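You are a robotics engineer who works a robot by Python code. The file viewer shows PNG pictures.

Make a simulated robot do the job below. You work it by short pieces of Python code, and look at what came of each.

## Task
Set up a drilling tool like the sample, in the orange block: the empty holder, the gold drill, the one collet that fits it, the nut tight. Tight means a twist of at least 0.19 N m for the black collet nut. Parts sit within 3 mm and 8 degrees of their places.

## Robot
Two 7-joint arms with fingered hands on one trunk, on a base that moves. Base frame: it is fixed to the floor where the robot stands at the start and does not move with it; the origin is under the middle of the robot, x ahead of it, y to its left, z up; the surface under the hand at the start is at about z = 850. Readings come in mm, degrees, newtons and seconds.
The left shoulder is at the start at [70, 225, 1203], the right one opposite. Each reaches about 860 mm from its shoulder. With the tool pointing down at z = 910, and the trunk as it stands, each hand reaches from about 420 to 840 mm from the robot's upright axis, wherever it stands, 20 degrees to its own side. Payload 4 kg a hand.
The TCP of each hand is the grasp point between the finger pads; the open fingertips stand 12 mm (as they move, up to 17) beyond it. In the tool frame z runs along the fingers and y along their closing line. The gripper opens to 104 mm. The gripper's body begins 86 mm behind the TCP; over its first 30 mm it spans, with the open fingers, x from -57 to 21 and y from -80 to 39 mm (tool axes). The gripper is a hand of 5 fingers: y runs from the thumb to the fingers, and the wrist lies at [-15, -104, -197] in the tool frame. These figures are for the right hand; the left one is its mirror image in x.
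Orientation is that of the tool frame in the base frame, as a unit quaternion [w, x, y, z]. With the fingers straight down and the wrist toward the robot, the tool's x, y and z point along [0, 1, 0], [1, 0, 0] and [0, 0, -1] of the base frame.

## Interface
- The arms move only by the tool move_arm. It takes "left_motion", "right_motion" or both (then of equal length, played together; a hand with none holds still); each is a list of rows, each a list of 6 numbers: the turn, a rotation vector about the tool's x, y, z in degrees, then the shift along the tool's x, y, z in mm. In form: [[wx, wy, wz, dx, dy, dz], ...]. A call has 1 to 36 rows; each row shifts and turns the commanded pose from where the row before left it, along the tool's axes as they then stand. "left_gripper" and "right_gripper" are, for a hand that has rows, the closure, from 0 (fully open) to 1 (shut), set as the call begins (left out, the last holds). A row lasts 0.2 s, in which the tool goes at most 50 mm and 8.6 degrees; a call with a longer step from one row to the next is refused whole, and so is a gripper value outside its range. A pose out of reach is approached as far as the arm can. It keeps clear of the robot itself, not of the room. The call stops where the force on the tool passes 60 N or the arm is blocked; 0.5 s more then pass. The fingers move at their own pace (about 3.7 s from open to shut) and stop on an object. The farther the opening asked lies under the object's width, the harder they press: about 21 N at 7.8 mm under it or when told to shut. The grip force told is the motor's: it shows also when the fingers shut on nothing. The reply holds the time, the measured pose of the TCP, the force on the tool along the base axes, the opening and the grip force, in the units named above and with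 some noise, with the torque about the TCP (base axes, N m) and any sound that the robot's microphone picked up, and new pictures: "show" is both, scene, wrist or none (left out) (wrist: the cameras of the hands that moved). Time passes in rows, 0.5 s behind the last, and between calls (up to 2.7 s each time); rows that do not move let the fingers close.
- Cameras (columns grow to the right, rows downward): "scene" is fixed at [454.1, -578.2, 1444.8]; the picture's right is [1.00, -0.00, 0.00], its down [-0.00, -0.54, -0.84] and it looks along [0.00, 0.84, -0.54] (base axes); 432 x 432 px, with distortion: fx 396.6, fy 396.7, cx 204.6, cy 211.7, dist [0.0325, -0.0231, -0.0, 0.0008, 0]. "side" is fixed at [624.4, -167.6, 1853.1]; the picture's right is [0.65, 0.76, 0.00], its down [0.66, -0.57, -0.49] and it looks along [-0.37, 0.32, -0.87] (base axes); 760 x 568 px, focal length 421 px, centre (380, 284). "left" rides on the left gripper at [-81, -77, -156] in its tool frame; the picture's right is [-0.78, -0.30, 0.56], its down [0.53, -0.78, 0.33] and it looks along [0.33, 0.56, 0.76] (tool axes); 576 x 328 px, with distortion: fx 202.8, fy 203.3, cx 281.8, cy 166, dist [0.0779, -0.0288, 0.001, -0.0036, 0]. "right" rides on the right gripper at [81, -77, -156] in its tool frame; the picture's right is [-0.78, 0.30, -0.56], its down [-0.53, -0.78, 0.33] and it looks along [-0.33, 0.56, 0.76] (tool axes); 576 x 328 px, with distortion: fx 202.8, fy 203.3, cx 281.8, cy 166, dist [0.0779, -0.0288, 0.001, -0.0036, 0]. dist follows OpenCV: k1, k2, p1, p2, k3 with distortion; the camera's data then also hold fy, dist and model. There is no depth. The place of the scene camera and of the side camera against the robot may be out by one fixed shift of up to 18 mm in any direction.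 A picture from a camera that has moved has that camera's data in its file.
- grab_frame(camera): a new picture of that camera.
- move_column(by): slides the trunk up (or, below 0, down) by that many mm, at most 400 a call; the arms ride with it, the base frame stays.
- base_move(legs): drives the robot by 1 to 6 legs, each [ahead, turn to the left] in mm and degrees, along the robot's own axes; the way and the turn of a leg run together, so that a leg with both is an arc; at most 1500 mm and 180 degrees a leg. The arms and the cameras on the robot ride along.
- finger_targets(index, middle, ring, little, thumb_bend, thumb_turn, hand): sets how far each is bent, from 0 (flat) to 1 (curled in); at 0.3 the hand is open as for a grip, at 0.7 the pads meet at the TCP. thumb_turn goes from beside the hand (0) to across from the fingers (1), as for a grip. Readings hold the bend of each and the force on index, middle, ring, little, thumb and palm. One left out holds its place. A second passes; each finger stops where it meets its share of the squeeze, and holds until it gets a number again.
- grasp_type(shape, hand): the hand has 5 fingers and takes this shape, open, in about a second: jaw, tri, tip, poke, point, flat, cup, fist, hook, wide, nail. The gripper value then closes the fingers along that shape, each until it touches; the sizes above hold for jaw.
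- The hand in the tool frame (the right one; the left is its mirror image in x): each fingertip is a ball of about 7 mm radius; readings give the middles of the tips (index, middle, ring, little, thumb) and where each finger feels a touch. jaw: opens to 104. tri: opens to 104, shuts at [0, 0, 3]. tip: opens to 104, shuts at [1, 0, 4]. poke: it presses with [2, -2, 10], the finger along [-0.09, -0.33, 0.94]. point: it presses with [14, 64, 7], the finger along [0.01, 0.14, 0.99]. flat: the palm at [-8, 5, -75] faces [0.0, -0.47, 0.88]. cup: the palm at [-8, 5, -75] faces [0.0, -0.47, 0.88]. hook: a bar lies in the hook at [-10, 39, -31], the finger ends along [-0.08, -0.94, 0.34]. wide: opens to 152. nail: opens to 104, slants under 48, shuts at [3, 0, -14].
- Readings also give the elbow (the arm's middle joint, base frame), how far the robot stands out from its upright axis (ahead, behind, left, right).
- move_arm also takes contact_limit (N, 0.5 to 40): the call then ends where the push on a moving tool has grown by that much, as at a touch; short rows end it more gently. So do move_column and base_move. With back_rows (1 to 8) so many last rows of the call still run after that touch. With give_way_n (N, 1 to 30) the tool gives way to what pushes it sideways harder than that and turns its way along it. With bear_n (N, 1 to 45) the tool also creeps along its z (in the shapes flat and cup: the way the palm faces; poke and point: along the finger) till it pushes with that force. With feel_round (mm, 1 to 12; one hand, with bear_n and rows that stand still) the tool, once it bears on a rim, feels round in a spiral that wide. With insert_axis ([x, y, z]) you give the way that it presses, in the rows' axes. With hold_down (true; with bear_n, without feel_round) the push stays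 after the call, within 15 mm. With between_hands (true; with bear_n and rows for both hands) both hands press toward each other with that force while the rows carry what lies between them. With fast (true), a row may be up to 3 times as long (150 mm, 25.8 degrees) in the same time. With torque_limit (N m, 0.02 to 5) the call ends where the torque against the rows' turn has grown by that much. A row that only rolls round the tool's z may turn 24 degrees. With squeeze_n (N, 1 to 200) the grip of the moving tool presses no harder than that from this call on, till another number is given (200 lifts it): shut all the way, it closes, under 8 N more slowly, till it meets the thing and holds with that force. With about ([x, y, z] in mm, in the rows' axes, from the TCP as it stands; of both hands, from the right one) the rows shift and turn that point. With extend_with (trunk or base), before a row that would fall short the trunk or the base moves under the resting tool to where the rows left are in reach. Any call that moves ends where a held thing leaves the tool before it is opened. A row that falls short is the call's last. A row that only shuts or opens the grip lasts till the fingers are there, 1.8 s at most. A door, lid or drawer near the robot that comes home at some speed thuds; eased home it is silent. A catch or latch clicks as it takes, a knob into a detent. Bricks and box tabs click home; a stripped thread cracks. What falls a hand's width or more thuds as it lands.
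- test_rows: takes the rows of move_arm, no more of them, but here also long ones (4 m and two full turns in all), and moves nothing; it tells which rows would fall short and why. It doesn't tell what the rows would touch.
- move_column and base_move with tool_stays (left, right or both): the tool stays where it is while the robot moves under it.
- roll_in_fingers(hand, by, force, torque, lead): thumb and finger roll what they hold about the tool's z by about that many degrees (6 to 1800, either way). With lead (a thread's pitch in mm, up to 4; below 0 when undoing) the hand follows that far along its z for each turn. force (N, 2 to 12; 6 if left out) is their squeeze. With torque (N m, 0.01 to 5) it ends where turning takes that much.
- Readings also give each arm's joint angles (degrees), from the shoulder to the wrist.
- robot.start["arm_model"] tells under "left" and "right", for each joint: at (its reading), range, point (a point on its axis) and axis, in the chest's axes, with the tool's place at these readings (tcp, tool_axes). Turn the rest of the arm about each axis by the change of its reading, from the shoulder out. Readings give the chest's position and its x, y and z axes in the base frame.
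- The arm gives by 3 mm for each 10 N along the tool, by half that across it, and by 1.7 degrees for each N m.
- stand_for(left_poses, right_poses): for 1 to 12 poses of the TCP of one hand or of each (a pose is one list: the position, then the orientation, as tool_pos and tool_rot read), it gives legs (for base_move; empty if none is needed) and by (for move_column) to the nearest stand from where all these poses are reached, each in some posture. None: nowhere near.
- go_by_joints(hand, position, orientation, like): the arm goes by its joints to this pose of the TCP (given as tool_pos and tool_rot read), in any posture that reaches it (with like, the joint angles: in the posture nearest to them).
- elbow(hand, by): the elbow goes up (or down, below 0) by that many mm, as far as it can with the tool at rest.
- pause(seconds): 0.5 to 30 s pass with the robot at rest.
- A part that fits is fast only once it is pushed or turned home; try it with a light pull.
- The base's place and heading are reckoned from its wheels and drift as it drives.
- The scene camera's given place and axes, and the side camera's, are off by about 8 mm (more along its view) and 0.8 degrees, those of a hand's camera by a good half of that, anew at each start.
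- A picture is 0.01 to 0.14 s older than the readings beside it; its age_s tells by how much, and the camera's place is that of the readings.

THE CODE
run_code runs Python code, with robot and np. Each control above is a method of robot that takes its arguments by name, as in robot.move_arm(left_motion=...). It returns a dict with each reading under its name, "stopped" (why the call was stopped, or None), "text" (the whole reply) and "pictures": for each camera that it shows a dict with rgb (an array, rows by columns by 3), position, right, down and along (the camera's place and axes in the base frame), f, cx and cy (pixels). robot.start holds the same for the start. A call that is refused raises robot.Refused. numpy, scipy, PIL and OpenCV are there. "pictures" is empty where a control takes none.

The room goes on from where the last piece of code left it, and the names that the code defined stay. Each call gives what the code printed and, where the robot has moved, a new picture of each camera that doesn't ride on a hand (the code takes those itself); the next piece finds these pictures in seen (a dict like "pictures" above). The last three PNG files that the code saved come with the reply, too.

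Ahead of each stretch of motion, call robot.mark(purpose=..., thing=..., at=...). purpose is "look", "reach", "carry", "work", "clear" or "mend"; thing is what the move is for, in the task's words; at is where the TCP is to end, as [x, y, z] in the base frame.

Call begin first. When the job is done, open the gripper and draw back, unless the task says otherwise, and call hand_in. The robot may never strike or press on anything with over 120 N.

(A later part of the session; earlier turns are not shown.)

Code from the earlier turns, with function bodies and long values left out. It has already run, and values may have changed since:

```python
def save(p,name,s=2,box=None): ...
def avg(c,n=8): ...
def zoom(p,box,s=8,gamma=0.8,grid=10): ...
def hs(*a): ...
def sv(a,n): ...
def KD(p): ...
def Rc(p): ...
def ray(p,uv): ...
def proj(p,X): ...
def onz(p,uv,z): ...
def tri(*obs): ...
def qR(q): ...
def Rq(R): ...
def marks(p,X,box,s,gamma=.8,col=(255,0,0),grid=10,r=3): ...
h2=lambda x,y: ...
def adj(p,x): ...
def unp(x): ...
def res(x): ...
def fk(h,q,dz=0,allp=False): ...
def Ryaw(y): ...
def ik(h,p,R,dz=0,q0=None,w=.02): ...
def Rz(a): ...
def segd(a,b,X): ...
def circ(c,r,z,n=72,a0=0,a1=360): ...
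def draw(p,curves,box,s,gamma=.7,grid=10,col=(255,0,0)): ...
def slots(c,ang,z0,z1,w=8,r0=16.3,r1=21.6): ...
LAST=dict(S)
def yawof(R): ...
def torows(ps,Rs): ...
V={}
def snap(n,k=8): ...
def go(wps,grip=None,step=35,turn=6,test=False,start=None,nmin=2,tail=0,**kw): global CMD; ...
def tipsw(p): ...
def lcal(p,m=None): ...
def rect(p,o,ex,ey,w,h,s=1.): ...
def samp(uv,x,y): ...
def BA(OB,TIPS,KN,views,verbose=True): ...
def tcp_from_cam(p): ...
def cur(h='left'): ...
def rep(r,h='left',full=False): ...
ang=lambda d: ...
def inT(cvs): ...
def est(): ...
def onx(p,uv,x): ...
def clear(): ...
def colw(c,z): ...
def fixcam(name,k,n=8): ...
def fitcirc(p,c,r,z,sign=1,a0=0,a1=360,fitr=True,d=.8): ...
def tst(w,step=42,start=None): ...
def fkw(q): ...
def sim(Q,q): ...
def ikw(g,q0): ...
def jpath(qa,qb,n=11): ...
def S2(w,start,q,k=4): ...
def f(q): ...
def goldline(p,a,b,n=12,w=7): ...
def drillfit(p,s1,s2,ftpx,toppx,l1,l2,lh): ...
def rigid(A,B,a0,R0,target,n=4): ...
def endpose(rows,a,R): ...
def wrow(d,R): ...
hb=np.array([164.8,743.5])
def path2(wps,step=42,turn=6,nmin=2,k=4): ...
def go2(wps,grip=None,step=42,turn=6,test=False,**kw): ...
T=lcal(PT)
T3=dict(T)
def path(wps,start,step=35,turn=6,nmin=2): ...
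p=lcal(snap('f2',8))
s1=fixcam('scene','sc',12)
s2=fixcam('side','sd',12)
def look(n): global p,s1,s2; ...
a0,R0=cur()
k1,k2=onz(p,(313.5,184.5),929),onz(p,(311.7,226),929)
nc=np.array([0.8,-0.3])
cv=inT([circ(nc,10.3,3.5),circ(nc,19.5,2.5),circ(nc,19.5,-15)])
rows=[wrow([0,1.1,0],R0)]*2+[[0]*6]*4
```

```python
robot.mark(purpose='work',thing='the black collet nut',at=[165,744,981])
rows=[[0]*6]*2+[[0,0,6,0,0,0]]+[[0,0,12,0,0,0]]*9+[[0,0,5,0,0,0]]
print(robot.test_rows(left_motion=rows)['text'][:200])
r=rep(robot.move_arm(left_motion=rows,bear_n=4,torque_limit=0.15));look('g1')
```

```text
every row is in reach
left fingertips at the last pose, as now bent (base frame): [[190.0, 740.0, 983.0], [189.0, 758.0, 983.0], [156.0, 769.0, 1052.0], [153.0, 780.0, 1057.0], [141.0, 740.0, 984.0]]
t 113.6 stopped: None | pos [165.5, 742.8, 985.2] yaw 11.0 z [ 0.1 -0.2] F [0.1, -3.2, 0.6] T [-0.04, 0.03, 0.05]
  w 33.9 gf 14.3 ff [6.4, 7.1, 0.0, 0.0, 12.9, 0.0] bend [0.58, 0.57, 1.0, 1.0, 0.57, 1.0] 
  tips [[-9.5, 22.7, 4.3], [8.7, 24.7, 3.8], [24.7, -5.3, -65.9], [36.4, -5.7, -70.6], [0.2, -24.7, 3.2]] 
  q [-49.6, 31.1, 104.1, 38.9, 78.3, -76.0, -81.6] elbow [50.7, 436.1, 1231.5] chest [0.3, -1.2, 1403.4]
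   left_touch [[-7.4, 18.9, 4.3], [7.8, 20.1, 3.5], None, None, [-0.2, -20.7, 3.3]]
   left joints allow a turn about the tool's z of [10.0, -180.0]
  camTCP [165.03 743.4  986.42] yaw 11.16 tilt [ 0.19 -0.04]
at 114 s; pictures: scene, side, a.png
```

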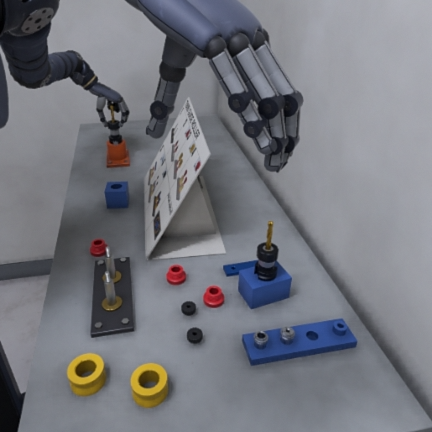

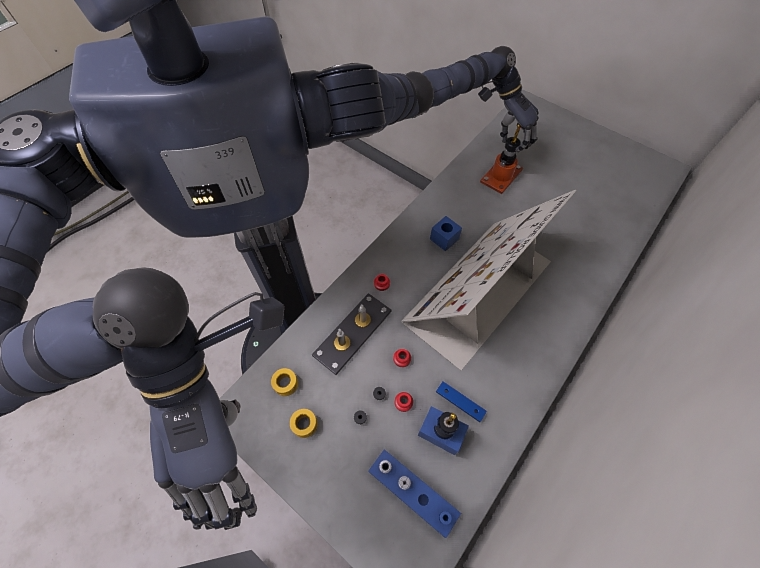

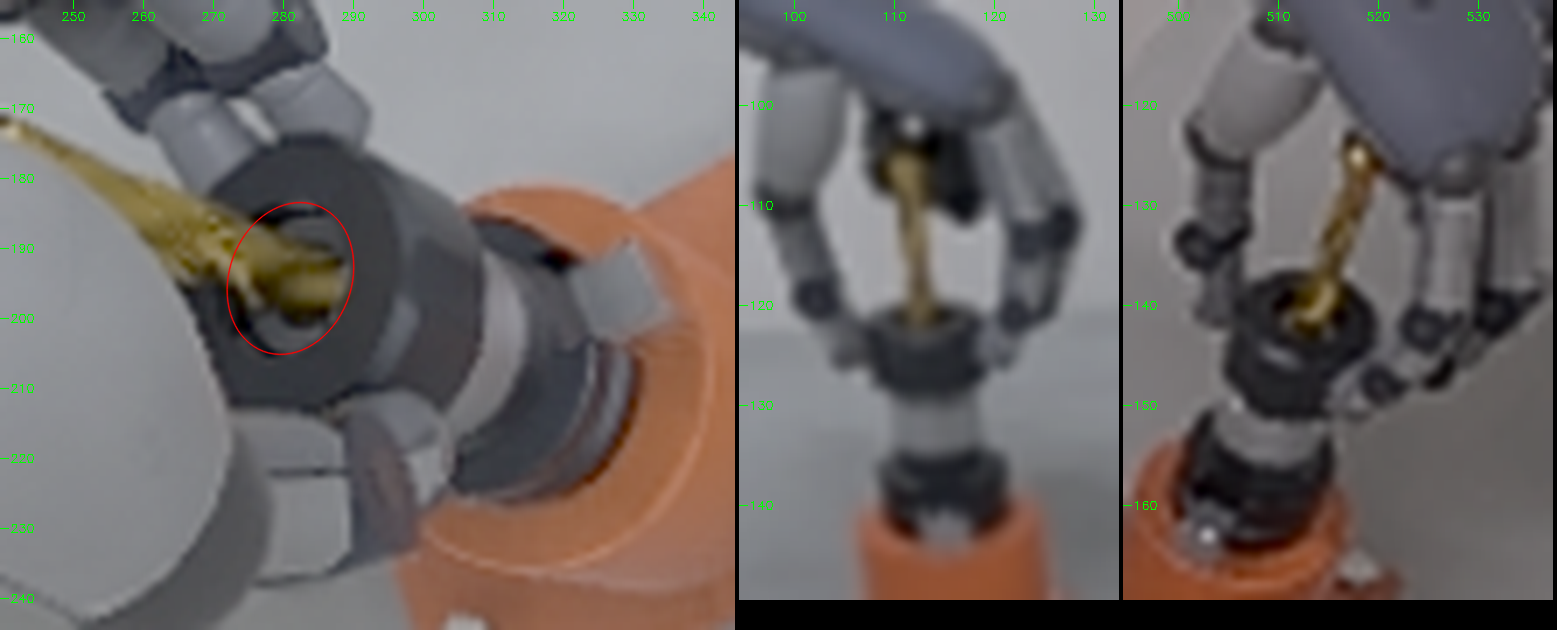

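```python
def back(deg=160,grip=.48):
    n=int(np.ceil(deg/18))+1;w=np.ones(n);w[0]=w[-1]=.5;rows=[[0]*6]+[[0,0,-float(deg*x/w.sum()),0,0,0] for x in w]
    t=robot.test_rows(left_motion=rows)['text']
    if not t.startswith('every'): print(t);return
    return rep(robot.move_arm(left_motion=rows,left_gripper=grip))
r=back();clear();look('g2')
```

```text
t 117.1 stopped: None | pos [165.7, 744.4, 983.2] yaw 170.9 z [ 0.2 -0.3] F [0.0, 0.0, 0.7] T [0.0, -0.01, 0.0]
  w 54.0 gf 0.0 ff [0.0, 0.0, 0.1, 0.0, 0.0, 0.0] bend [0.49, 0.5, 0.95, 0.96, 0.49, 1.0] 
  tips [[-9.4, 33.7, 2.7], [8.9, 33.7, 4.0], [25.1, -6.7, -54.8], [36.2, -8.8, -62.2], [0.2, -34.1, 2.9]] 
  q [-17.0, 40.7, 105.6, 51.1, -30.4, -96.6, 91.6] elbow [191.2, 412.0, 1178.1] chest [0.6, -0.4, 1403.1]
   left joints allow a turn about the tool's z of [170.0, -20.0]
  camTCP [166.62 745.99 982.97] yaw 170.96 tilt [ 0.11 -0.22]
card dist upper 252 fore 190 elbow 252
at 117 s; pictures: scene, side, a.png
```

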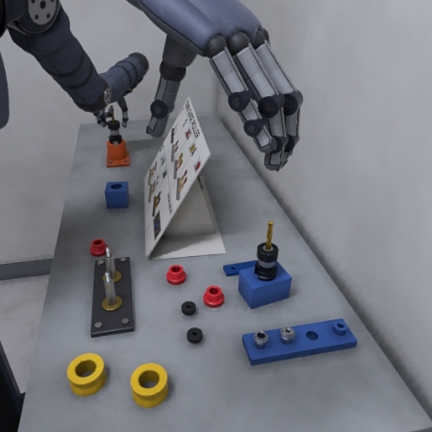

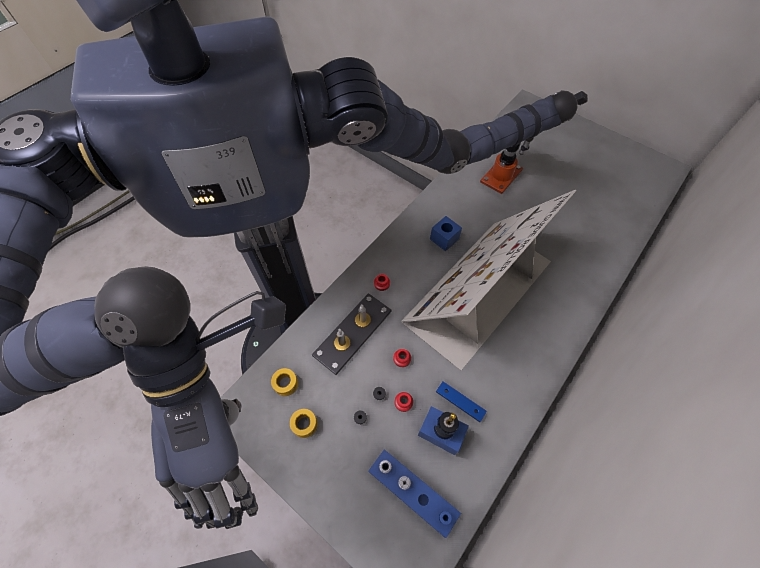

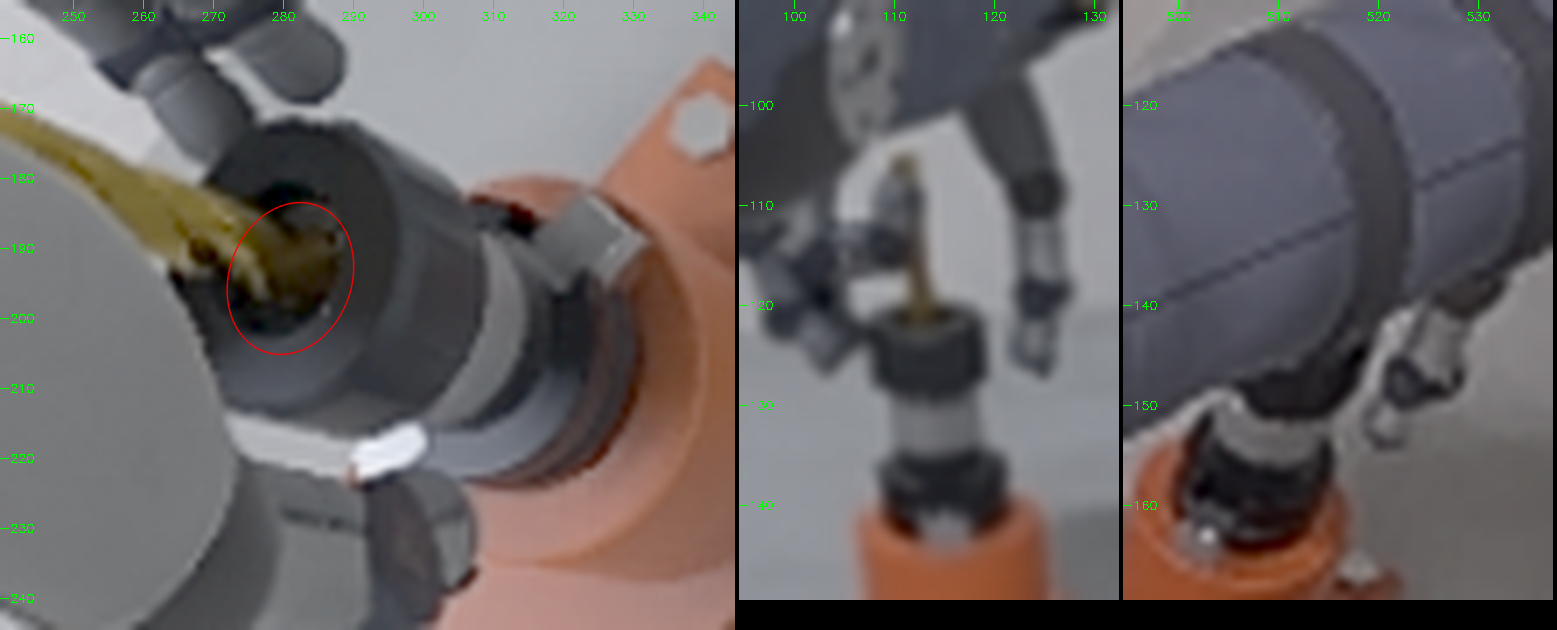

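```python
def grip(d=(0,0,0)):
    rows=([[0,0,0]+list(map(float,d))]+[[0]*6]*3) if np.any(d) else [[0]*6]
    r=robot.move_arm(left_motion=rows,left_gripper=1.0,squeeze_n=20);global LAST;LAST=r
    print('grip',r['stopped'],r['left_tool_pos'],r['left_finger forces'],r.get('left_mean force'),r['left_torque']);return r
def stroke(deg=160,tl=.15):
    n=int(np.ceil(deg/13))+1;w=np.ones(n);w[0]=w[-1]=.5;rows=[[0,0,float(deg*x/w.sum()),0,0,0] for x in w]
    t=robot.test_rows(left_motion=rows)['text']
    if not t.startswith('every'): print(t);return
    return rep(robot.move_arm(left_motion=rows,bear_n=4,torque_limit=tl))
grip((-1,1.3,-2.3));r=stroke();look('g3')
```

```text
grip None [164.9, 747.5, 985.8] [7.5, 7.5, 0.0, 0.1, 15.6, 0.0] [0.05, 0.34, 0.2] [-0.01, -0.01, -0.04]
t 121.6 stopped: None | pos [165.1, 746.5, 982.9] yaw 11.1 z [ 0.2 -0.1] F [2.4, -3.2, 5.9] T [-0.01, 0.03, 0.04]
  w 31.8 gf 19.6 ff [10.9, 10.5, 0.1, 0.1, 19.7, 0.1] bend [0.58, 0.58, 1.0, 1.0, 0.56, 1.0] 
  tips [[-8.9, 22.1, 3.7], [8.5, 22.8, 4.1], [25.4, -3.6, -66.6], [37.1, -5.3, -70.4], [-1.5, -26.1, 2.6]] 
  q [-50.4, 31.8, 103.0, 37.3, 80.0, -75.3, -82.2] elbow [50.7, 436.8, 1233.9] chest [0.3, -1.0, 1404.2]
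   left_touch [[-6.8, 18.5, 3.9], [6.7, 18.1, 3.7], None, None, [-1.4, -20.9, 3.7]]
   left joints allow a turn about the tool's z of [10.0, -180.0]
  camTCP [164.85 744.99 984.43] yaw 11.31 tilt [ 0.07 -0.14]
at 122 s; pictures: scene, side, a.png
```

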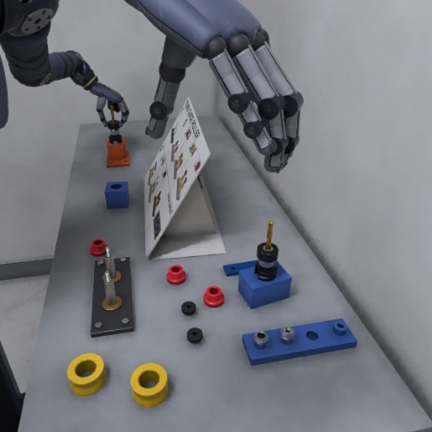

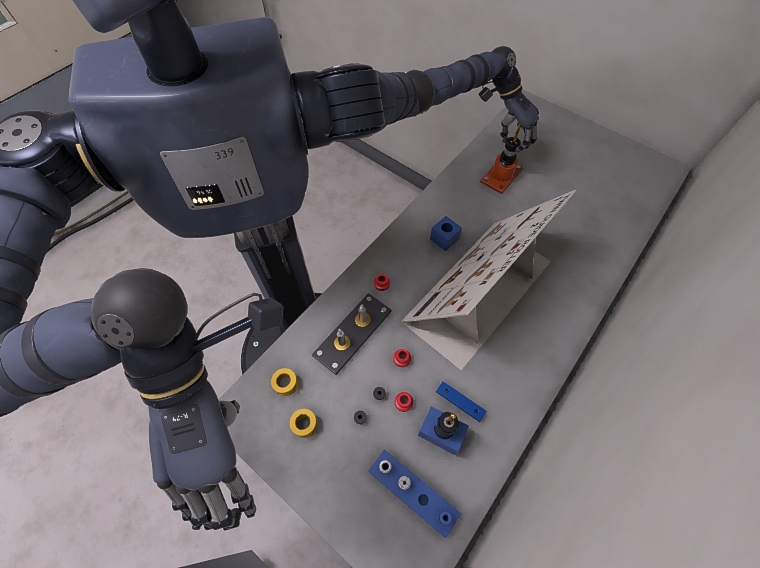

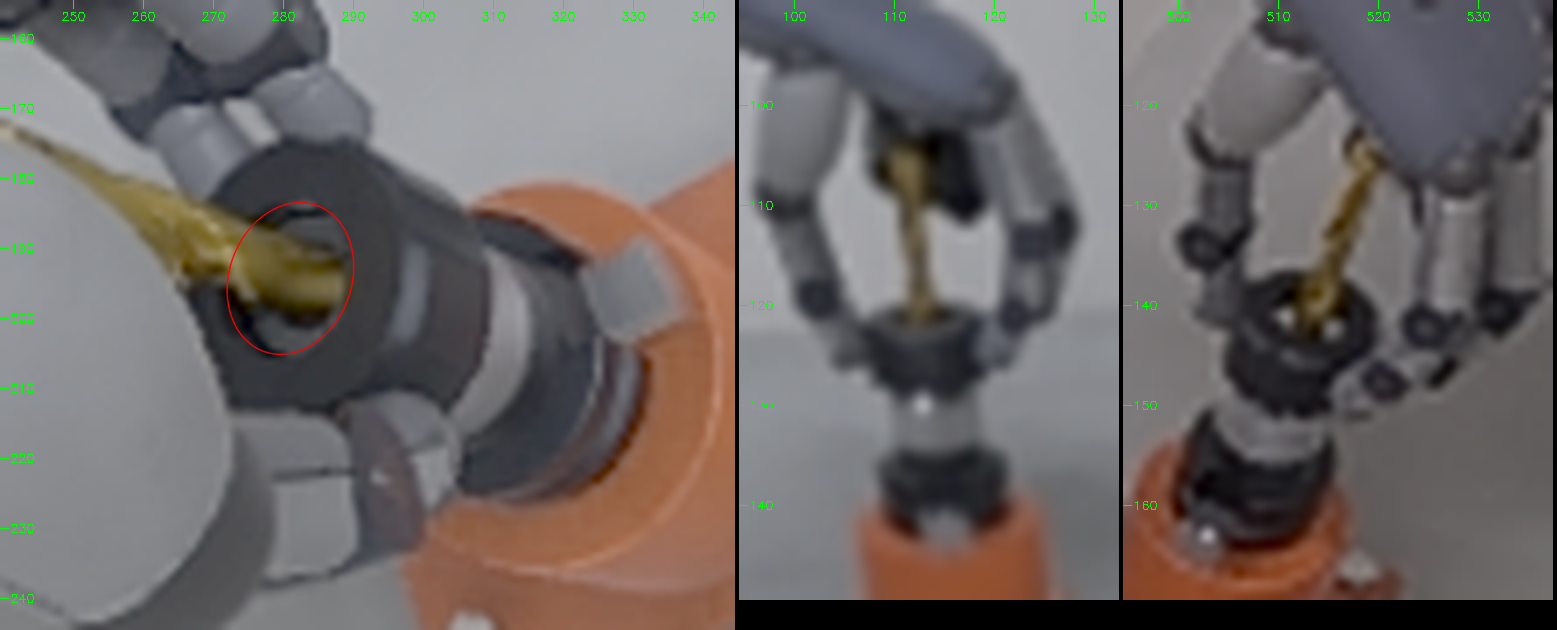

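```python
def back(deg=160,grip=.48,dw=(0,0,0)):
    n=int(np.ceil(deg/18))+1;w=np.ones(n);w[0]=w[-1]=.5;rows=[[0]*6]+[[0,0,-float(deg*x/w.sum()),0,0,0] for x in w]
    t=robot.test_rows(left_motion=rows)['text']
    if not t.startswith('every'): print(t);return
    r=robot.move_arm(left_motion=rows,left_gripper=grip);global LAST;LAST=r;print('back',r['stopped'],est());return r
def cycle(z,name,tl=.15):
    r=back()
    if not r or r['stopped']: return
    snap(name+'o',6);e=est();d=cur()[1].T@(np.array([165.6,746.2,z])-e[:3]);print('corr',d)
    if np.abs(d).max()>5: return
    r=grip(d if np.linalg.norm(d)>1 else (0,0,0))
    if r['stopped']: return
    r=stroke(tl=tl);look(name);return r
def height(n):
    g=V[n]['s1'].astype(float).mean(2);c=g[126:133,110:112].mean(1)+g[126:133,115:117].mean(1);return np.round(c/2)
r=cycle(984,'g4')
for n in ['g1','g3','g4']: print(n,height(n),np.round(V[n]['s1'].astype(float).mean(2)[117:124,115:117].mean(1)))
```

```text
back None [165.65 747.95 982.13 171.39]
corr [ 1.74 -0.21 -1.86]
grip None [163.0, 746.4, 982.5] [6.9, 6.4, 0.0, 0.0, 13.2, 0.1] [0.11, 0.11, 0.1] [0.02, 0.02, 0.0]
t 130.9 stopped: None | pos [165.6, 745.6, 981.5] yaw 11.0 z [0.1 0.3] F [0.0, 0.8, 4.8] T [-0.01, -0.03, 0.01]
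  w 32.4 gf 20.3 ff [10.7, 11.1, 0.1, 0.0, 20.0, 0.0] bend [0.58, 0.58, 1.0, 1.0, 0.55, 1.0] 
  tips [[-7.6, 23.2, 4.7], [8.4, 23.3, 3.9], [25.0, -3.6, -65.7], [37.2, -4.8, -71.4], [-0.6, -25.8, 3.1]] 
  q [-51.0, 31.4, 101.1, 37.4, 82.2, -74.2, -82.6] elbow [50.7, 435.2, 1235.7] chest [0.4, -0.6, 1403.3]
   left_touch [[-7.8, 18.7, 3.8], [8.1, 18.0, 3.3], None, None, [0.4, -21.2, 3.0]]
   left joints allow a turn about the tool's z of [10.0, -180.0]
  camTCP [164.93 743.96 981.79] yaw 11.06 tilt [0.17 0.2 ]
g1 [21. 20. 20. 37. 61. 78. 81.] [135. 135. 115.  57.  20.  31.  28.]
g3 [19. 18. 18. 34. 61. 78. 80.] [136. 135. 120.  62.  24.  37.  30.]
g4 [22. 21. 19. 30. 58. 78. 82.] [134. 134. 128.  72.  22.  21.  30.]
at 131 s; pictures: scene, side, a.png
```

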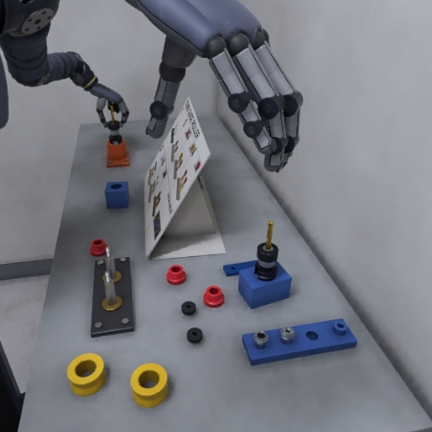

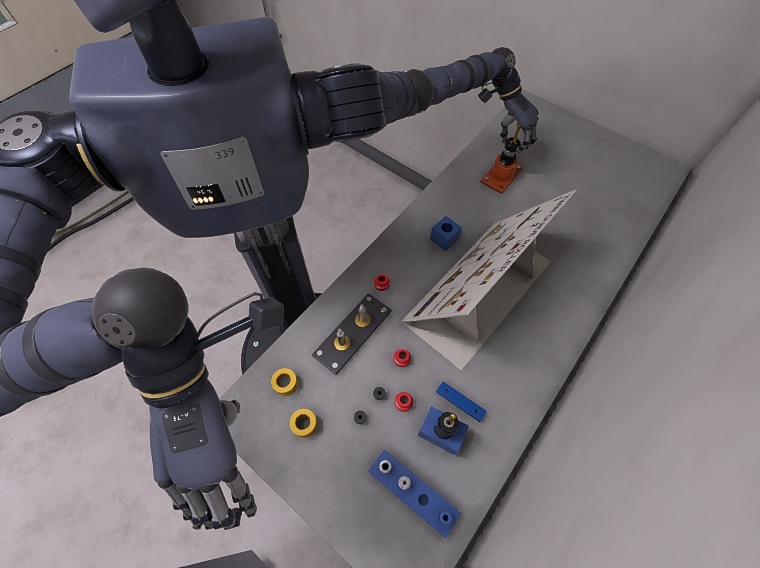

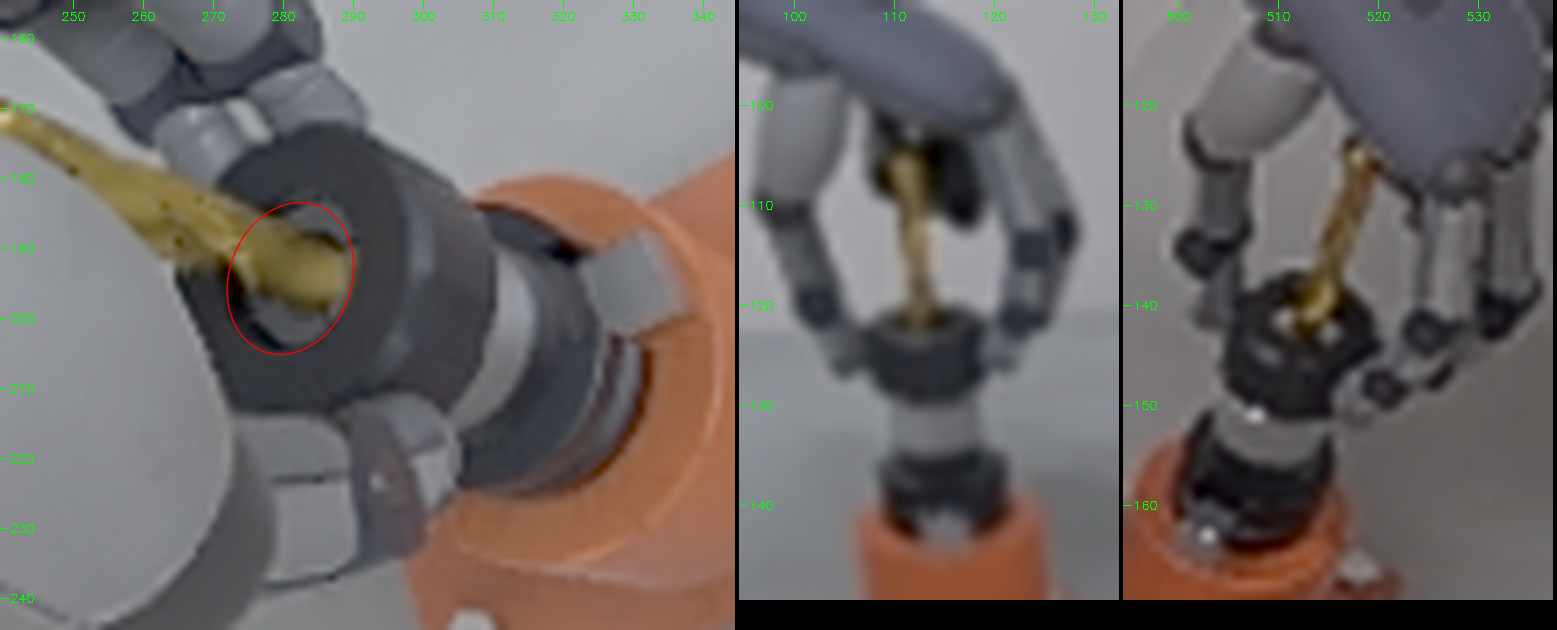

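```python
for n,z in [('g5',983.5),('g6',983)]:
    r=cycle(z,n)
    if not r or r['stopped'] or abs(r['left_torque'][2])>.1: break
for n in ['g1','g3','g4','g5','g6']:
    if n in V: print(n,height(n),np.round(V[n]['s1'].astype(float).mean(2)[117:124,115:117].mean(1)))
```

```text
back None [164.39 745.64 979.03 171.19]
corr [-0.72 -1.12 -4.47]
grip None [165.4, 745.0, 982.3] [6.3, 6.7, 0.1, 0.0, 12.7, 0.0] [-0.43, -0.02, 0.2] [-0.02, -0.01, 0.03]
t 139.3 stopped: None | pos [164.7, 745.5, 981.8] yaw 11.0 z [0.1 0.2] F [-0.7, 1.8, 4.2] T [0.0, 0.06, 0.01]
  w 32.9 gf 20.2 ff [9.1, 10.8, 0.0, 0.0, 20.0, 0.0] bend [0.58, 0.58, 1.0, 1.0, 0.56, 1.0] 
  tips [[-9.3, 23.4, 4.1], [9.0, 22.6, 3.3], [24.7, -4.9, -65.0], [37.4, -5.8, -70.0], [-1.3, -25.1, 3.1]] 
  q [-51.7, 31.2, 99.4, 37.8, 84.1, -73.4, -82.4] elbow [47.3, 435.3, 1239.7] chest [-0.2, 0.4, 1403.5]
   left_touch [[-7.3, 19.7, 4.2], [6.9, 18.8, 3.1], None, None, [0.5, -20.9, 3.2]]
   left joints allow a turn about the tool's z of [10.0, -180.0]
  camTCP [164.7  744.46 982.08] yaw 11.00 tilt [0.12 0.23]
back None [164.48 745.03 979.94 171.02]
corr [-1.32 -0.93 -3.07]
grip None [165.3, 744.6, 982.9] [7.1, 7.0, 0.0, 0.1, 14.5, 0.1] [-0.18, -0.4, 0.52] [0.0, 0.03, -0.01]
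t 147.9 stopped: None | pos [164.6, 746.2, 981.9] yaw 11.0 z [ 0.2 -0.1] F [-0.1, -0.2, 3.5] T [0.0, 0.05, 0.04]
  w 32.9 gf 20.4 ff [9.8, 11.1, 0.0, 0.0, 20.0, 0.0] bend [0.57, 0.58, 1.0, 1.0, 0.56, 1.0] 
  tips [[-9.1, 23.7, 3.7], [9.1, 22.9, 4.1], [25.7, -5.2, -65.3], [37.2, -6.1, -70.1], [0.0, -25.2, 2.7]] 
  q [-52.5, 31.4, 97.6, 37.0, 86.4, -72.8, -82.4] elbow [48.5, 435.5, 1236.0] chest [-0.6, 0.0, 1403.0]
   left_touch [[-6.3, 20.0, 4.4], [6.9, 19.3, 3.2], None, None, [-0.4, -20.1, 2.6]]
   left joints allow a turn about the tool's z of [10.0, -180.0]
  camTCP [164.77 743.09 981.32] yaw 11.11 tilt [ 0.29 -0.1 ]
g1 [21. 20. 20. 37. 61. 78. 81.] [135. 135. 115.  57.  20.  31.  28.]
g3 [19. 18. 18. 34. 61. 78. 80.] [136. 135. 120.  62.  24.  37.  30.]
g4 [22. 21. 19. 30. 58. 78. 82.] [134. 134. 128.  72.  22.  21.  30.]
g5 [22. 20. 18. 28. 58. 80. 83.] [135. 136. 134.  82.  29.  29.  33.]
g6 [19. 19. 17. 23. 52. 77. 81.] [136. 135. 134. 101.  42.  34.  39.]
at 148 s; pictures: scene, side, a.png
```

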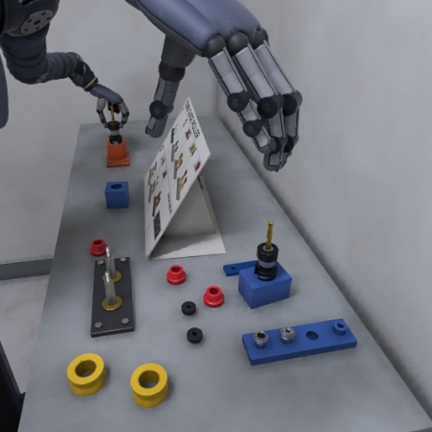

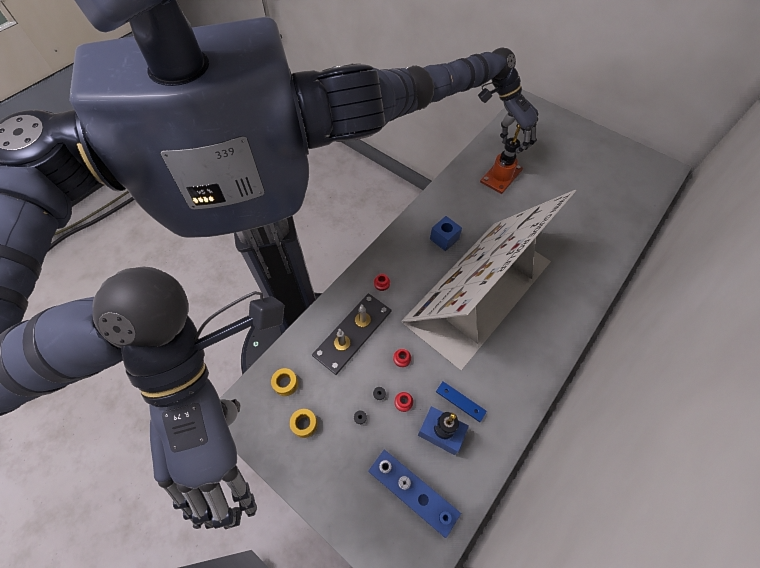

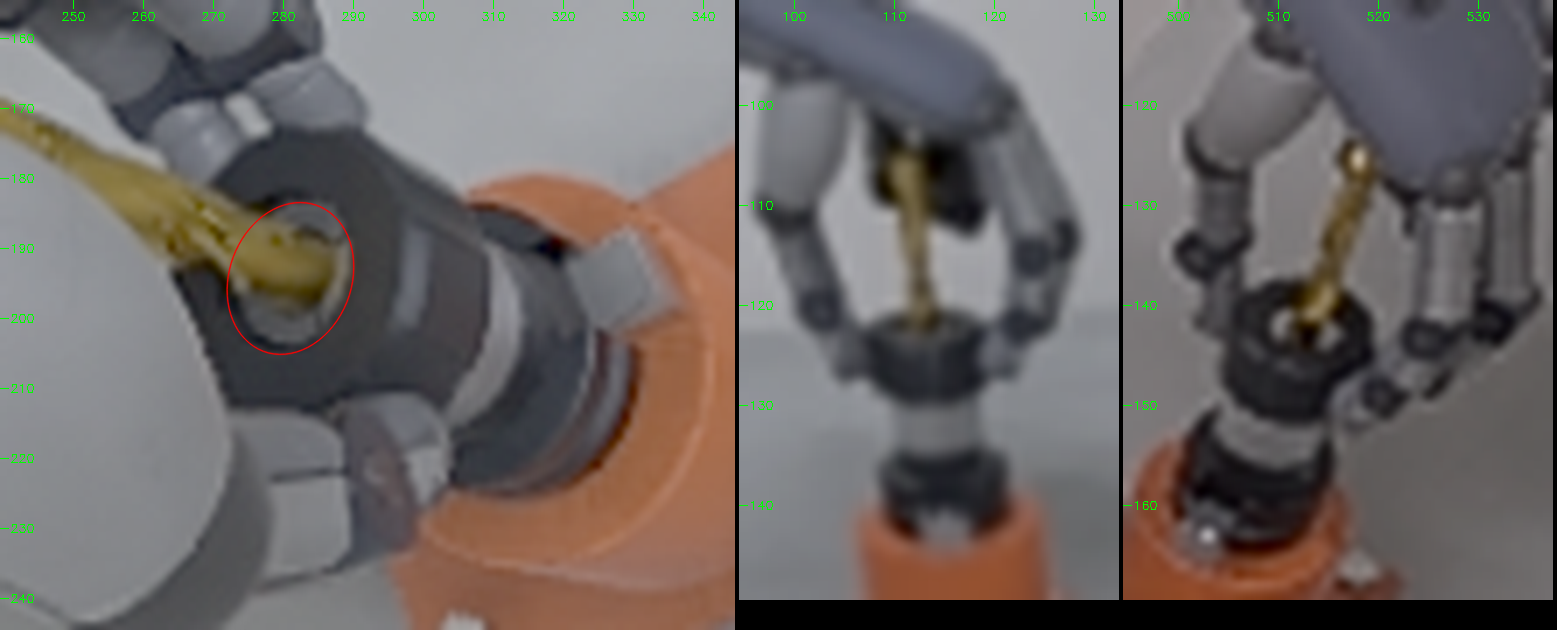

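```python
for n,z in [('g7',982),('g8',981.5)]:
    r=cycle(z,n)
    if not r or r['stopped'] or abs(r['left_torque'][2])>.1: break
for n in ['g1','g6','g7','g8']:
    if n in V: print(n,height(n),np.round(V[n]['s1'].astype(float).mean(2)[117:124,115:117].mean(1)))
```

```text
back None [166.64 746.44 978.85 171.06]
corr [ 0.42  1.   -3.15]
grip None [164.1, 745.0, 980.6] [7.6, 7.7, 0.1, 0.1, 14.5, 0.0] [-0.71, -0.18, 0.29] [-0.01, 0.01, 0.0]
t 156.4 stopped: None | pos [165.3, 745.2, 980.4] yaw 11.2 z [0.2 0.1] F [-0.5, -0.8, 3.8] T [0.04, 0.01, 0.03]
  w 32.2 gf 19.8 ff [10.0, 9.8, 0.1, 0.0, 19.2, 0.1] bend [0.58, 0.58, 1.0, 1.0, 0.55, 1.0] 
  tips [[-9.1, 22.5, 3.9], [8.8, 22.0, 3.8], [25.3, -3.8, -65.6], [36.8, -6.0, -71.8], [-1.2, -25.8, 3.0]] 
  q [-53.1, 31.2, 96.2, 37.3, 88.1, -72.0, -82.4] elbow [42.9, 437.7, 1242.6] chest [-0.2, 0.1, 1403.0]
   left_touch [[-8.3, 18.3, 3.7], [6.8, 16.9, 3.5], None, None, [-1.1, -21.1, 2.9]]
   left joints allow a turn about the tool's z of [10.0, -180.0]
  camTCP [165.62 744.74 980.24] yaw 11.18 tilt [0.24 0.19]
back None [165.7  746.17 977.65 170.95]
corr [-0.01  0.09 -3.85]
grip None [163.7, 745.2, 981.8] [4.9, 5.8, 0.1, 0.0, 10.9, 0.0] [-0.4, 0.4, 0.23] [0.0, 0.04, 0.02]
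t 164.5 stopped: None | pos [165.9, 744.9, 981.2] yaw 11.0 z [ 0.3 -0.1] F [1.0, -2.4, 3.8] T [0.0, 0.05, 0.05]
  w 31.5 gf 20.3 ff [10.0, 10.8, 0.1, 0.0, 20.2, 0.0] bend [0.58, 0.58, 1.0, 1.0, 0.56, 1.0] 
  tips [[-9.1, 23.2, 4.5], [10.0, 23.2, 4.4], [26.1, -5.4, -64.9], [36.9, -4.8, -71.1], [-1.6, -26.2, 2.9]] 
  q [-53.7, 31.0, 95.1, 37.5, 89.5, -71.7, -82.3] elbow [40.0, 440.3, 1242.6] chest [0.4, 0.3, 1403.8]
   left_touch [[-6.1, 18.5, 3.4], [8.6, 19.3, 3.5], None, None, [0.4, -21.0, 2.8]]
   left joints allow a turn about the tool's z of [10.0, -180.0]
  camTCP [165.77 744.46 980.14] yaw 11.10 tilt [0.28 0.04]
g1 [21. 20. 20. 37. 61. 78. 81.] [135. 135. 115.  57.  20.  31.  28.]
g6 [19. 19. 17. 23. 52. 77. 81.] [136. 135. 134. 101.  42.  34.  39.]
g7 [20. 19. 18. 23. 52. 76. 79.] [135. 134. 134. 115.  56.  21.  37.]
g8 [20. 19. 17. 20. 46. 75. 79.] [135. 134. 134. 126.  62.  20.  29.]
at 164 s; pictures: scene, side, a.png
```

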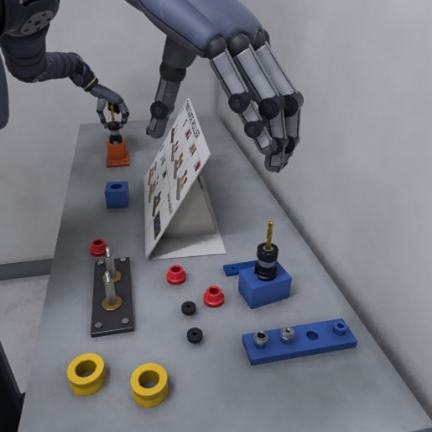

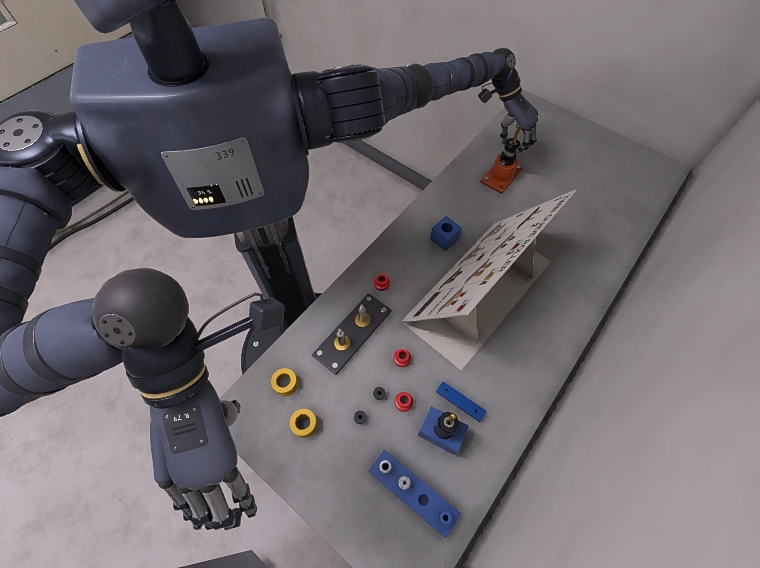

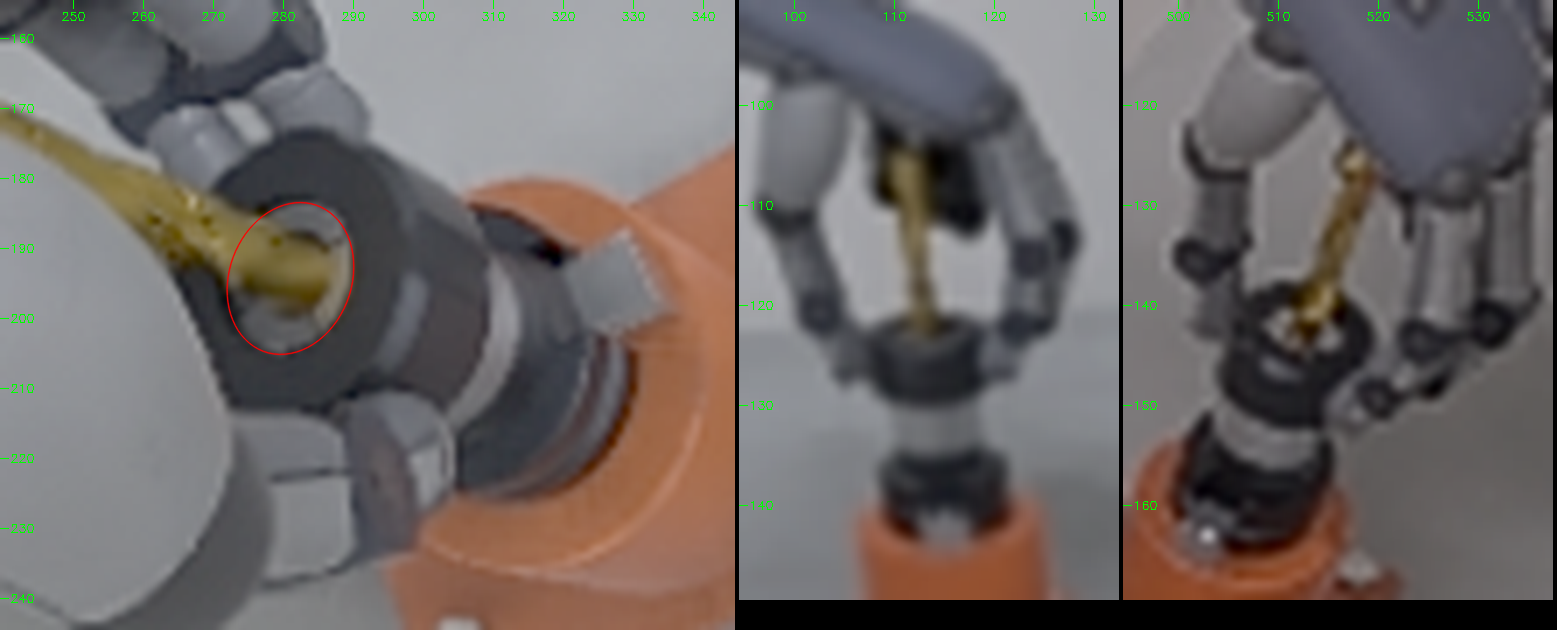

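```python
for n,z in [('g9',980.5),('g10',980)]:
    r=cycle(z,n)
    if not r or r['stopped'] or abs(r['left_torque'][2])>.1: break
for n in ['g1','g8','g9','g10']:
    if n in V: print(n,height(n),np.round(V[n]['s1'].astype(float).mean(2)[117:124,115:117].mean(1)))
```

```text
back None [165.21 745.88 978.02 171.09]
corr [-0.37 -0.35 -2.48]
grip None [164.4, 746.5, 979.5] [3.4, 4.5, 0.0, 0.1, 7.9, 0.1] [-0.38, -0.05, -0.22] [-0.02, -0.01, -0.02]
t 172.4 stopped: None | pos [165.6, 744.5, 978.6] yaw 10.9 z [0.3 0.2] F [1.0, -3.2, 3.2] T [0.0, 0.0, 0.04]
  w 32.4 gf 19.5 ff [10.3, 10.0, 0.1, 0.0, 19.7, 0.0] bend [0.58, 0.58, 1.0, 1.0, 0.55, 1.0] 
  tips [[-9.2, 23.3, 4.1], [9.1, 22.8, 4.1], [26.0, -3.8, -65.6], [36.9, -5.0, -70.9], [-0.2, -24.6, 2.9]] 
  q [-52.8, 31.2, 96.4, 36.9, 87.8, -72.2, -83.0] elbow [45.3, 438.6, 1243.9] chest [-0.1, -1.4, 1403.3]
   left_touch [[-7.4, 19.0, 4.4], [7.3, 20.1, 3.4], None, None, [0.0, -19.6, 2.9]]
   left joints allow a turn about the tool's z of [10.0, -180.0]
  camTCP [165.82 744.12 978.24] yaw 10.97 tilt [0.26 0.11]
back None [165.52 746.01 976.52 171.1 ]
corr [-0.2  -0.05 -3.48]
grip None [165.1, 746.2, 978.6] [7.0, 6.2, 0.1, 0.0, 13.4, 0.0] [-0.61, 0.02, -0.09] [0.03, 0.02, -0.09]
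t 181.6 stopped: None | pos [165.6, 744.7, 978.5] yaw 11.0 z [0.3 0. ] F [1.8, -0.4, 5.1] T [0.0, 0.06, 0.03]
  w 31.8 gf 19.7 ff [10.6, 10.3, 0.0, 0.0, 19.9, 0.1] bend [0.57, 0.58, 1.0, 1.0, 0.56, 1.0] 
  tips [[-9.4, 23.3, 3.7], [9.0, 23.8, 3.8], [25.2, -3.4, -66.2], [37.1, -5.3, -70.6], [-0.5, -26.3, 2.8]] 
  q [-53.5, 31.6, 95.1, 36.0, 89.6, -71.6, -83.3] elbow [46.6, 438.4, 1242.4] chest [1.3, -1.1, 1403.0]
   left_touch [[-8.2, 18.5, 4.2], [7.2, 18.3, 3.8], None, None, [-0.9, -20.8, 3.6]]
   left joints allow a turn about the tool's z of [10.0, -180.0]
  camTCP [165.33 745.78 977.64] yaw 11.03 tilt [0.23 0.07]
g1 [21. 20. 20. 37. 61. 78. 81.] [135. 135. 115.  57.  20.  31.  28.]
g8 [20. 19. 17. 20. 46. 75. 79.] [135. 134. 134. 126.  62.  20.  29.]
g9 [20. 20. 18. 20. 46. 75. 79.] [135. 133. 134. 131.  67.  36.  46.]
g10 [22. 21. 20. 19. 38. 71. 80.] [135. 133. 134. 132.  74.  26.  24.]
at 182 s; pictures: scene, side, a.png
```

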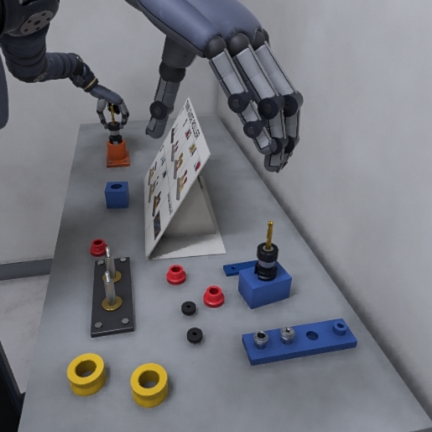

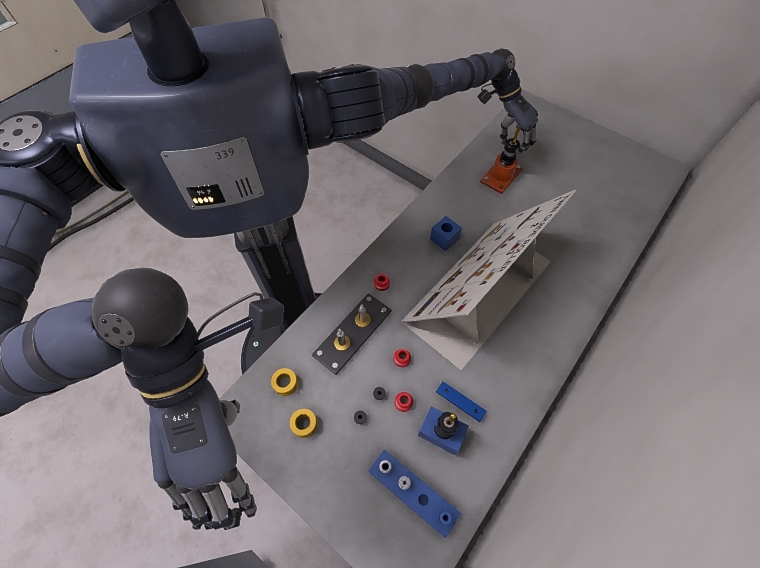

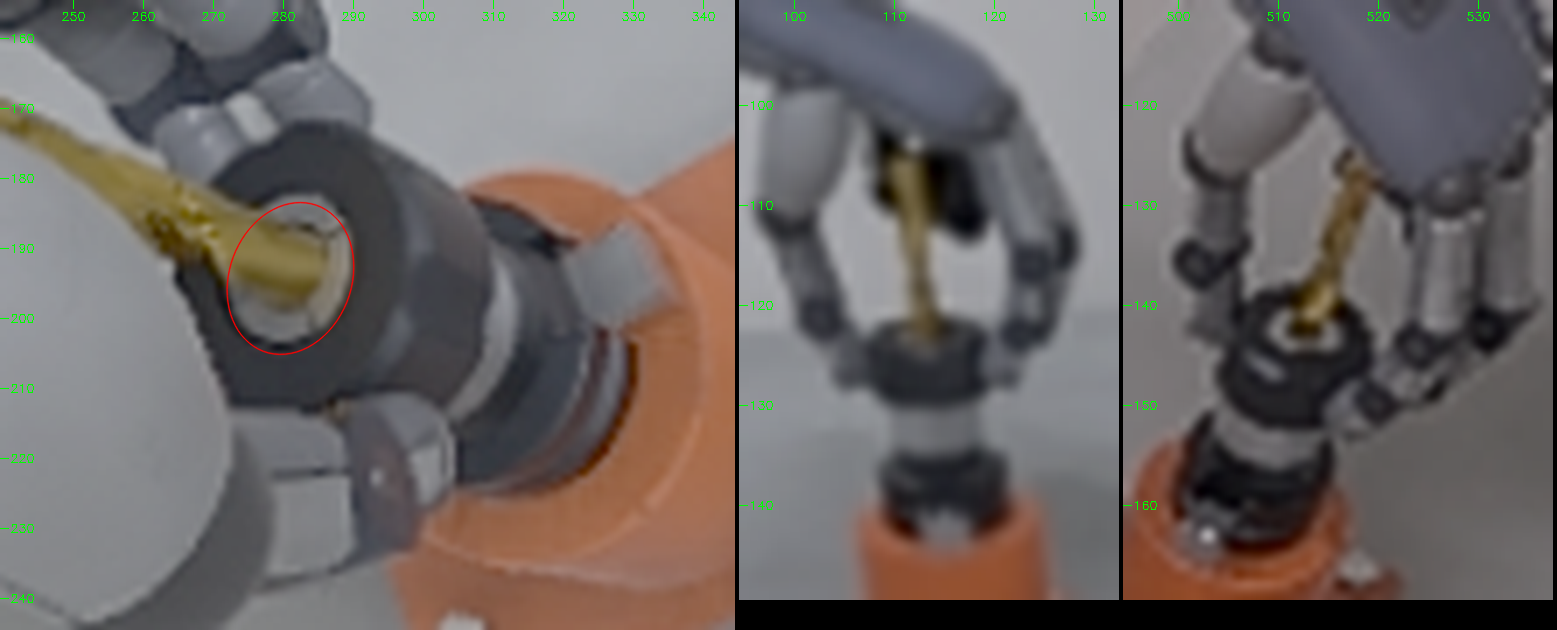

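```python
r=cycle(979.5,'g11')
for n in ['g1','g10','g11']:
    if n in V: print(n,height(n),np.round(V[n]['s1'].astype(float).mean(2)[117:124,115:117].mean(1)))
```

```text
back None [165.24 747.35 975.55 171.45]
corr [ 1.1  -0.52 -3.95]
grip None [163.4, 744.6, 979.6] [4.0, 5.6, 0.0, 0.1, 8.8, 0.0] [-0.6, 0.0, 0.21] [0.02, 0.0, 0.0]
t 188.5 stopped: stopped in row 6 (left hand): the torque grew by the amount asked; the commanded pose is now the measured one | pos [163.4, 745.4, 978.6] yaw 117.3 z [-0.4  0. ] F [-3.1, -1.5, 0.2] T [0.05, 0.04, 0.15]
  w 31.5 gf 20.1 ff [9.5, 11.5, 0.0, 0.1, 18.3, 0.0] bend [0.58, 0.59, 1.0, 1.0, 0.55, 1.0] 
  tips [[-9.5, 23.0, 3.7], [9.5, 21.6, 3.7], [25.1, -5.1, -65.6], [36.8, -4.4, -70.4], [0.0, -25.9, 3.6]] 
  q [-31.2, 20.4, 95.1, 77.0, 0.0, -76.3, 53.7] elbow [77.4, 359.9, 1145.5] chest [0.9, -0.3, 1403.6]
   left_touch [[-8.1, 18.5, 4.0], [6.8, 16.7, 3.5], None, None, [-1.9, -21.0, 3.1]]
   left joints allow a turn about the tool's z of [110.0, -70.0]
   stopped in row 6 (left hand) the torque grew by the amount asked; the commanded pose is now the measured one
  camTCP [164.68 745.03 978.12] yaw 117.32 tilt [-0.35 -0.04]
g1 [21. 20. 20. 37. 61. 78. 81.] [135. 135. 115.  57.  20.  31.  28.]
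g10 [22. 21. 20. 19. 38. 71. 80.] [135. 133. 134. 132.  74.  26.  24.]
g11 [41. 41. 37. 28. 36. 66. 75.] [60. 60. 61. 61. 61. 54. 34.]
at 189 s; pictures: scene, side, a.png
```

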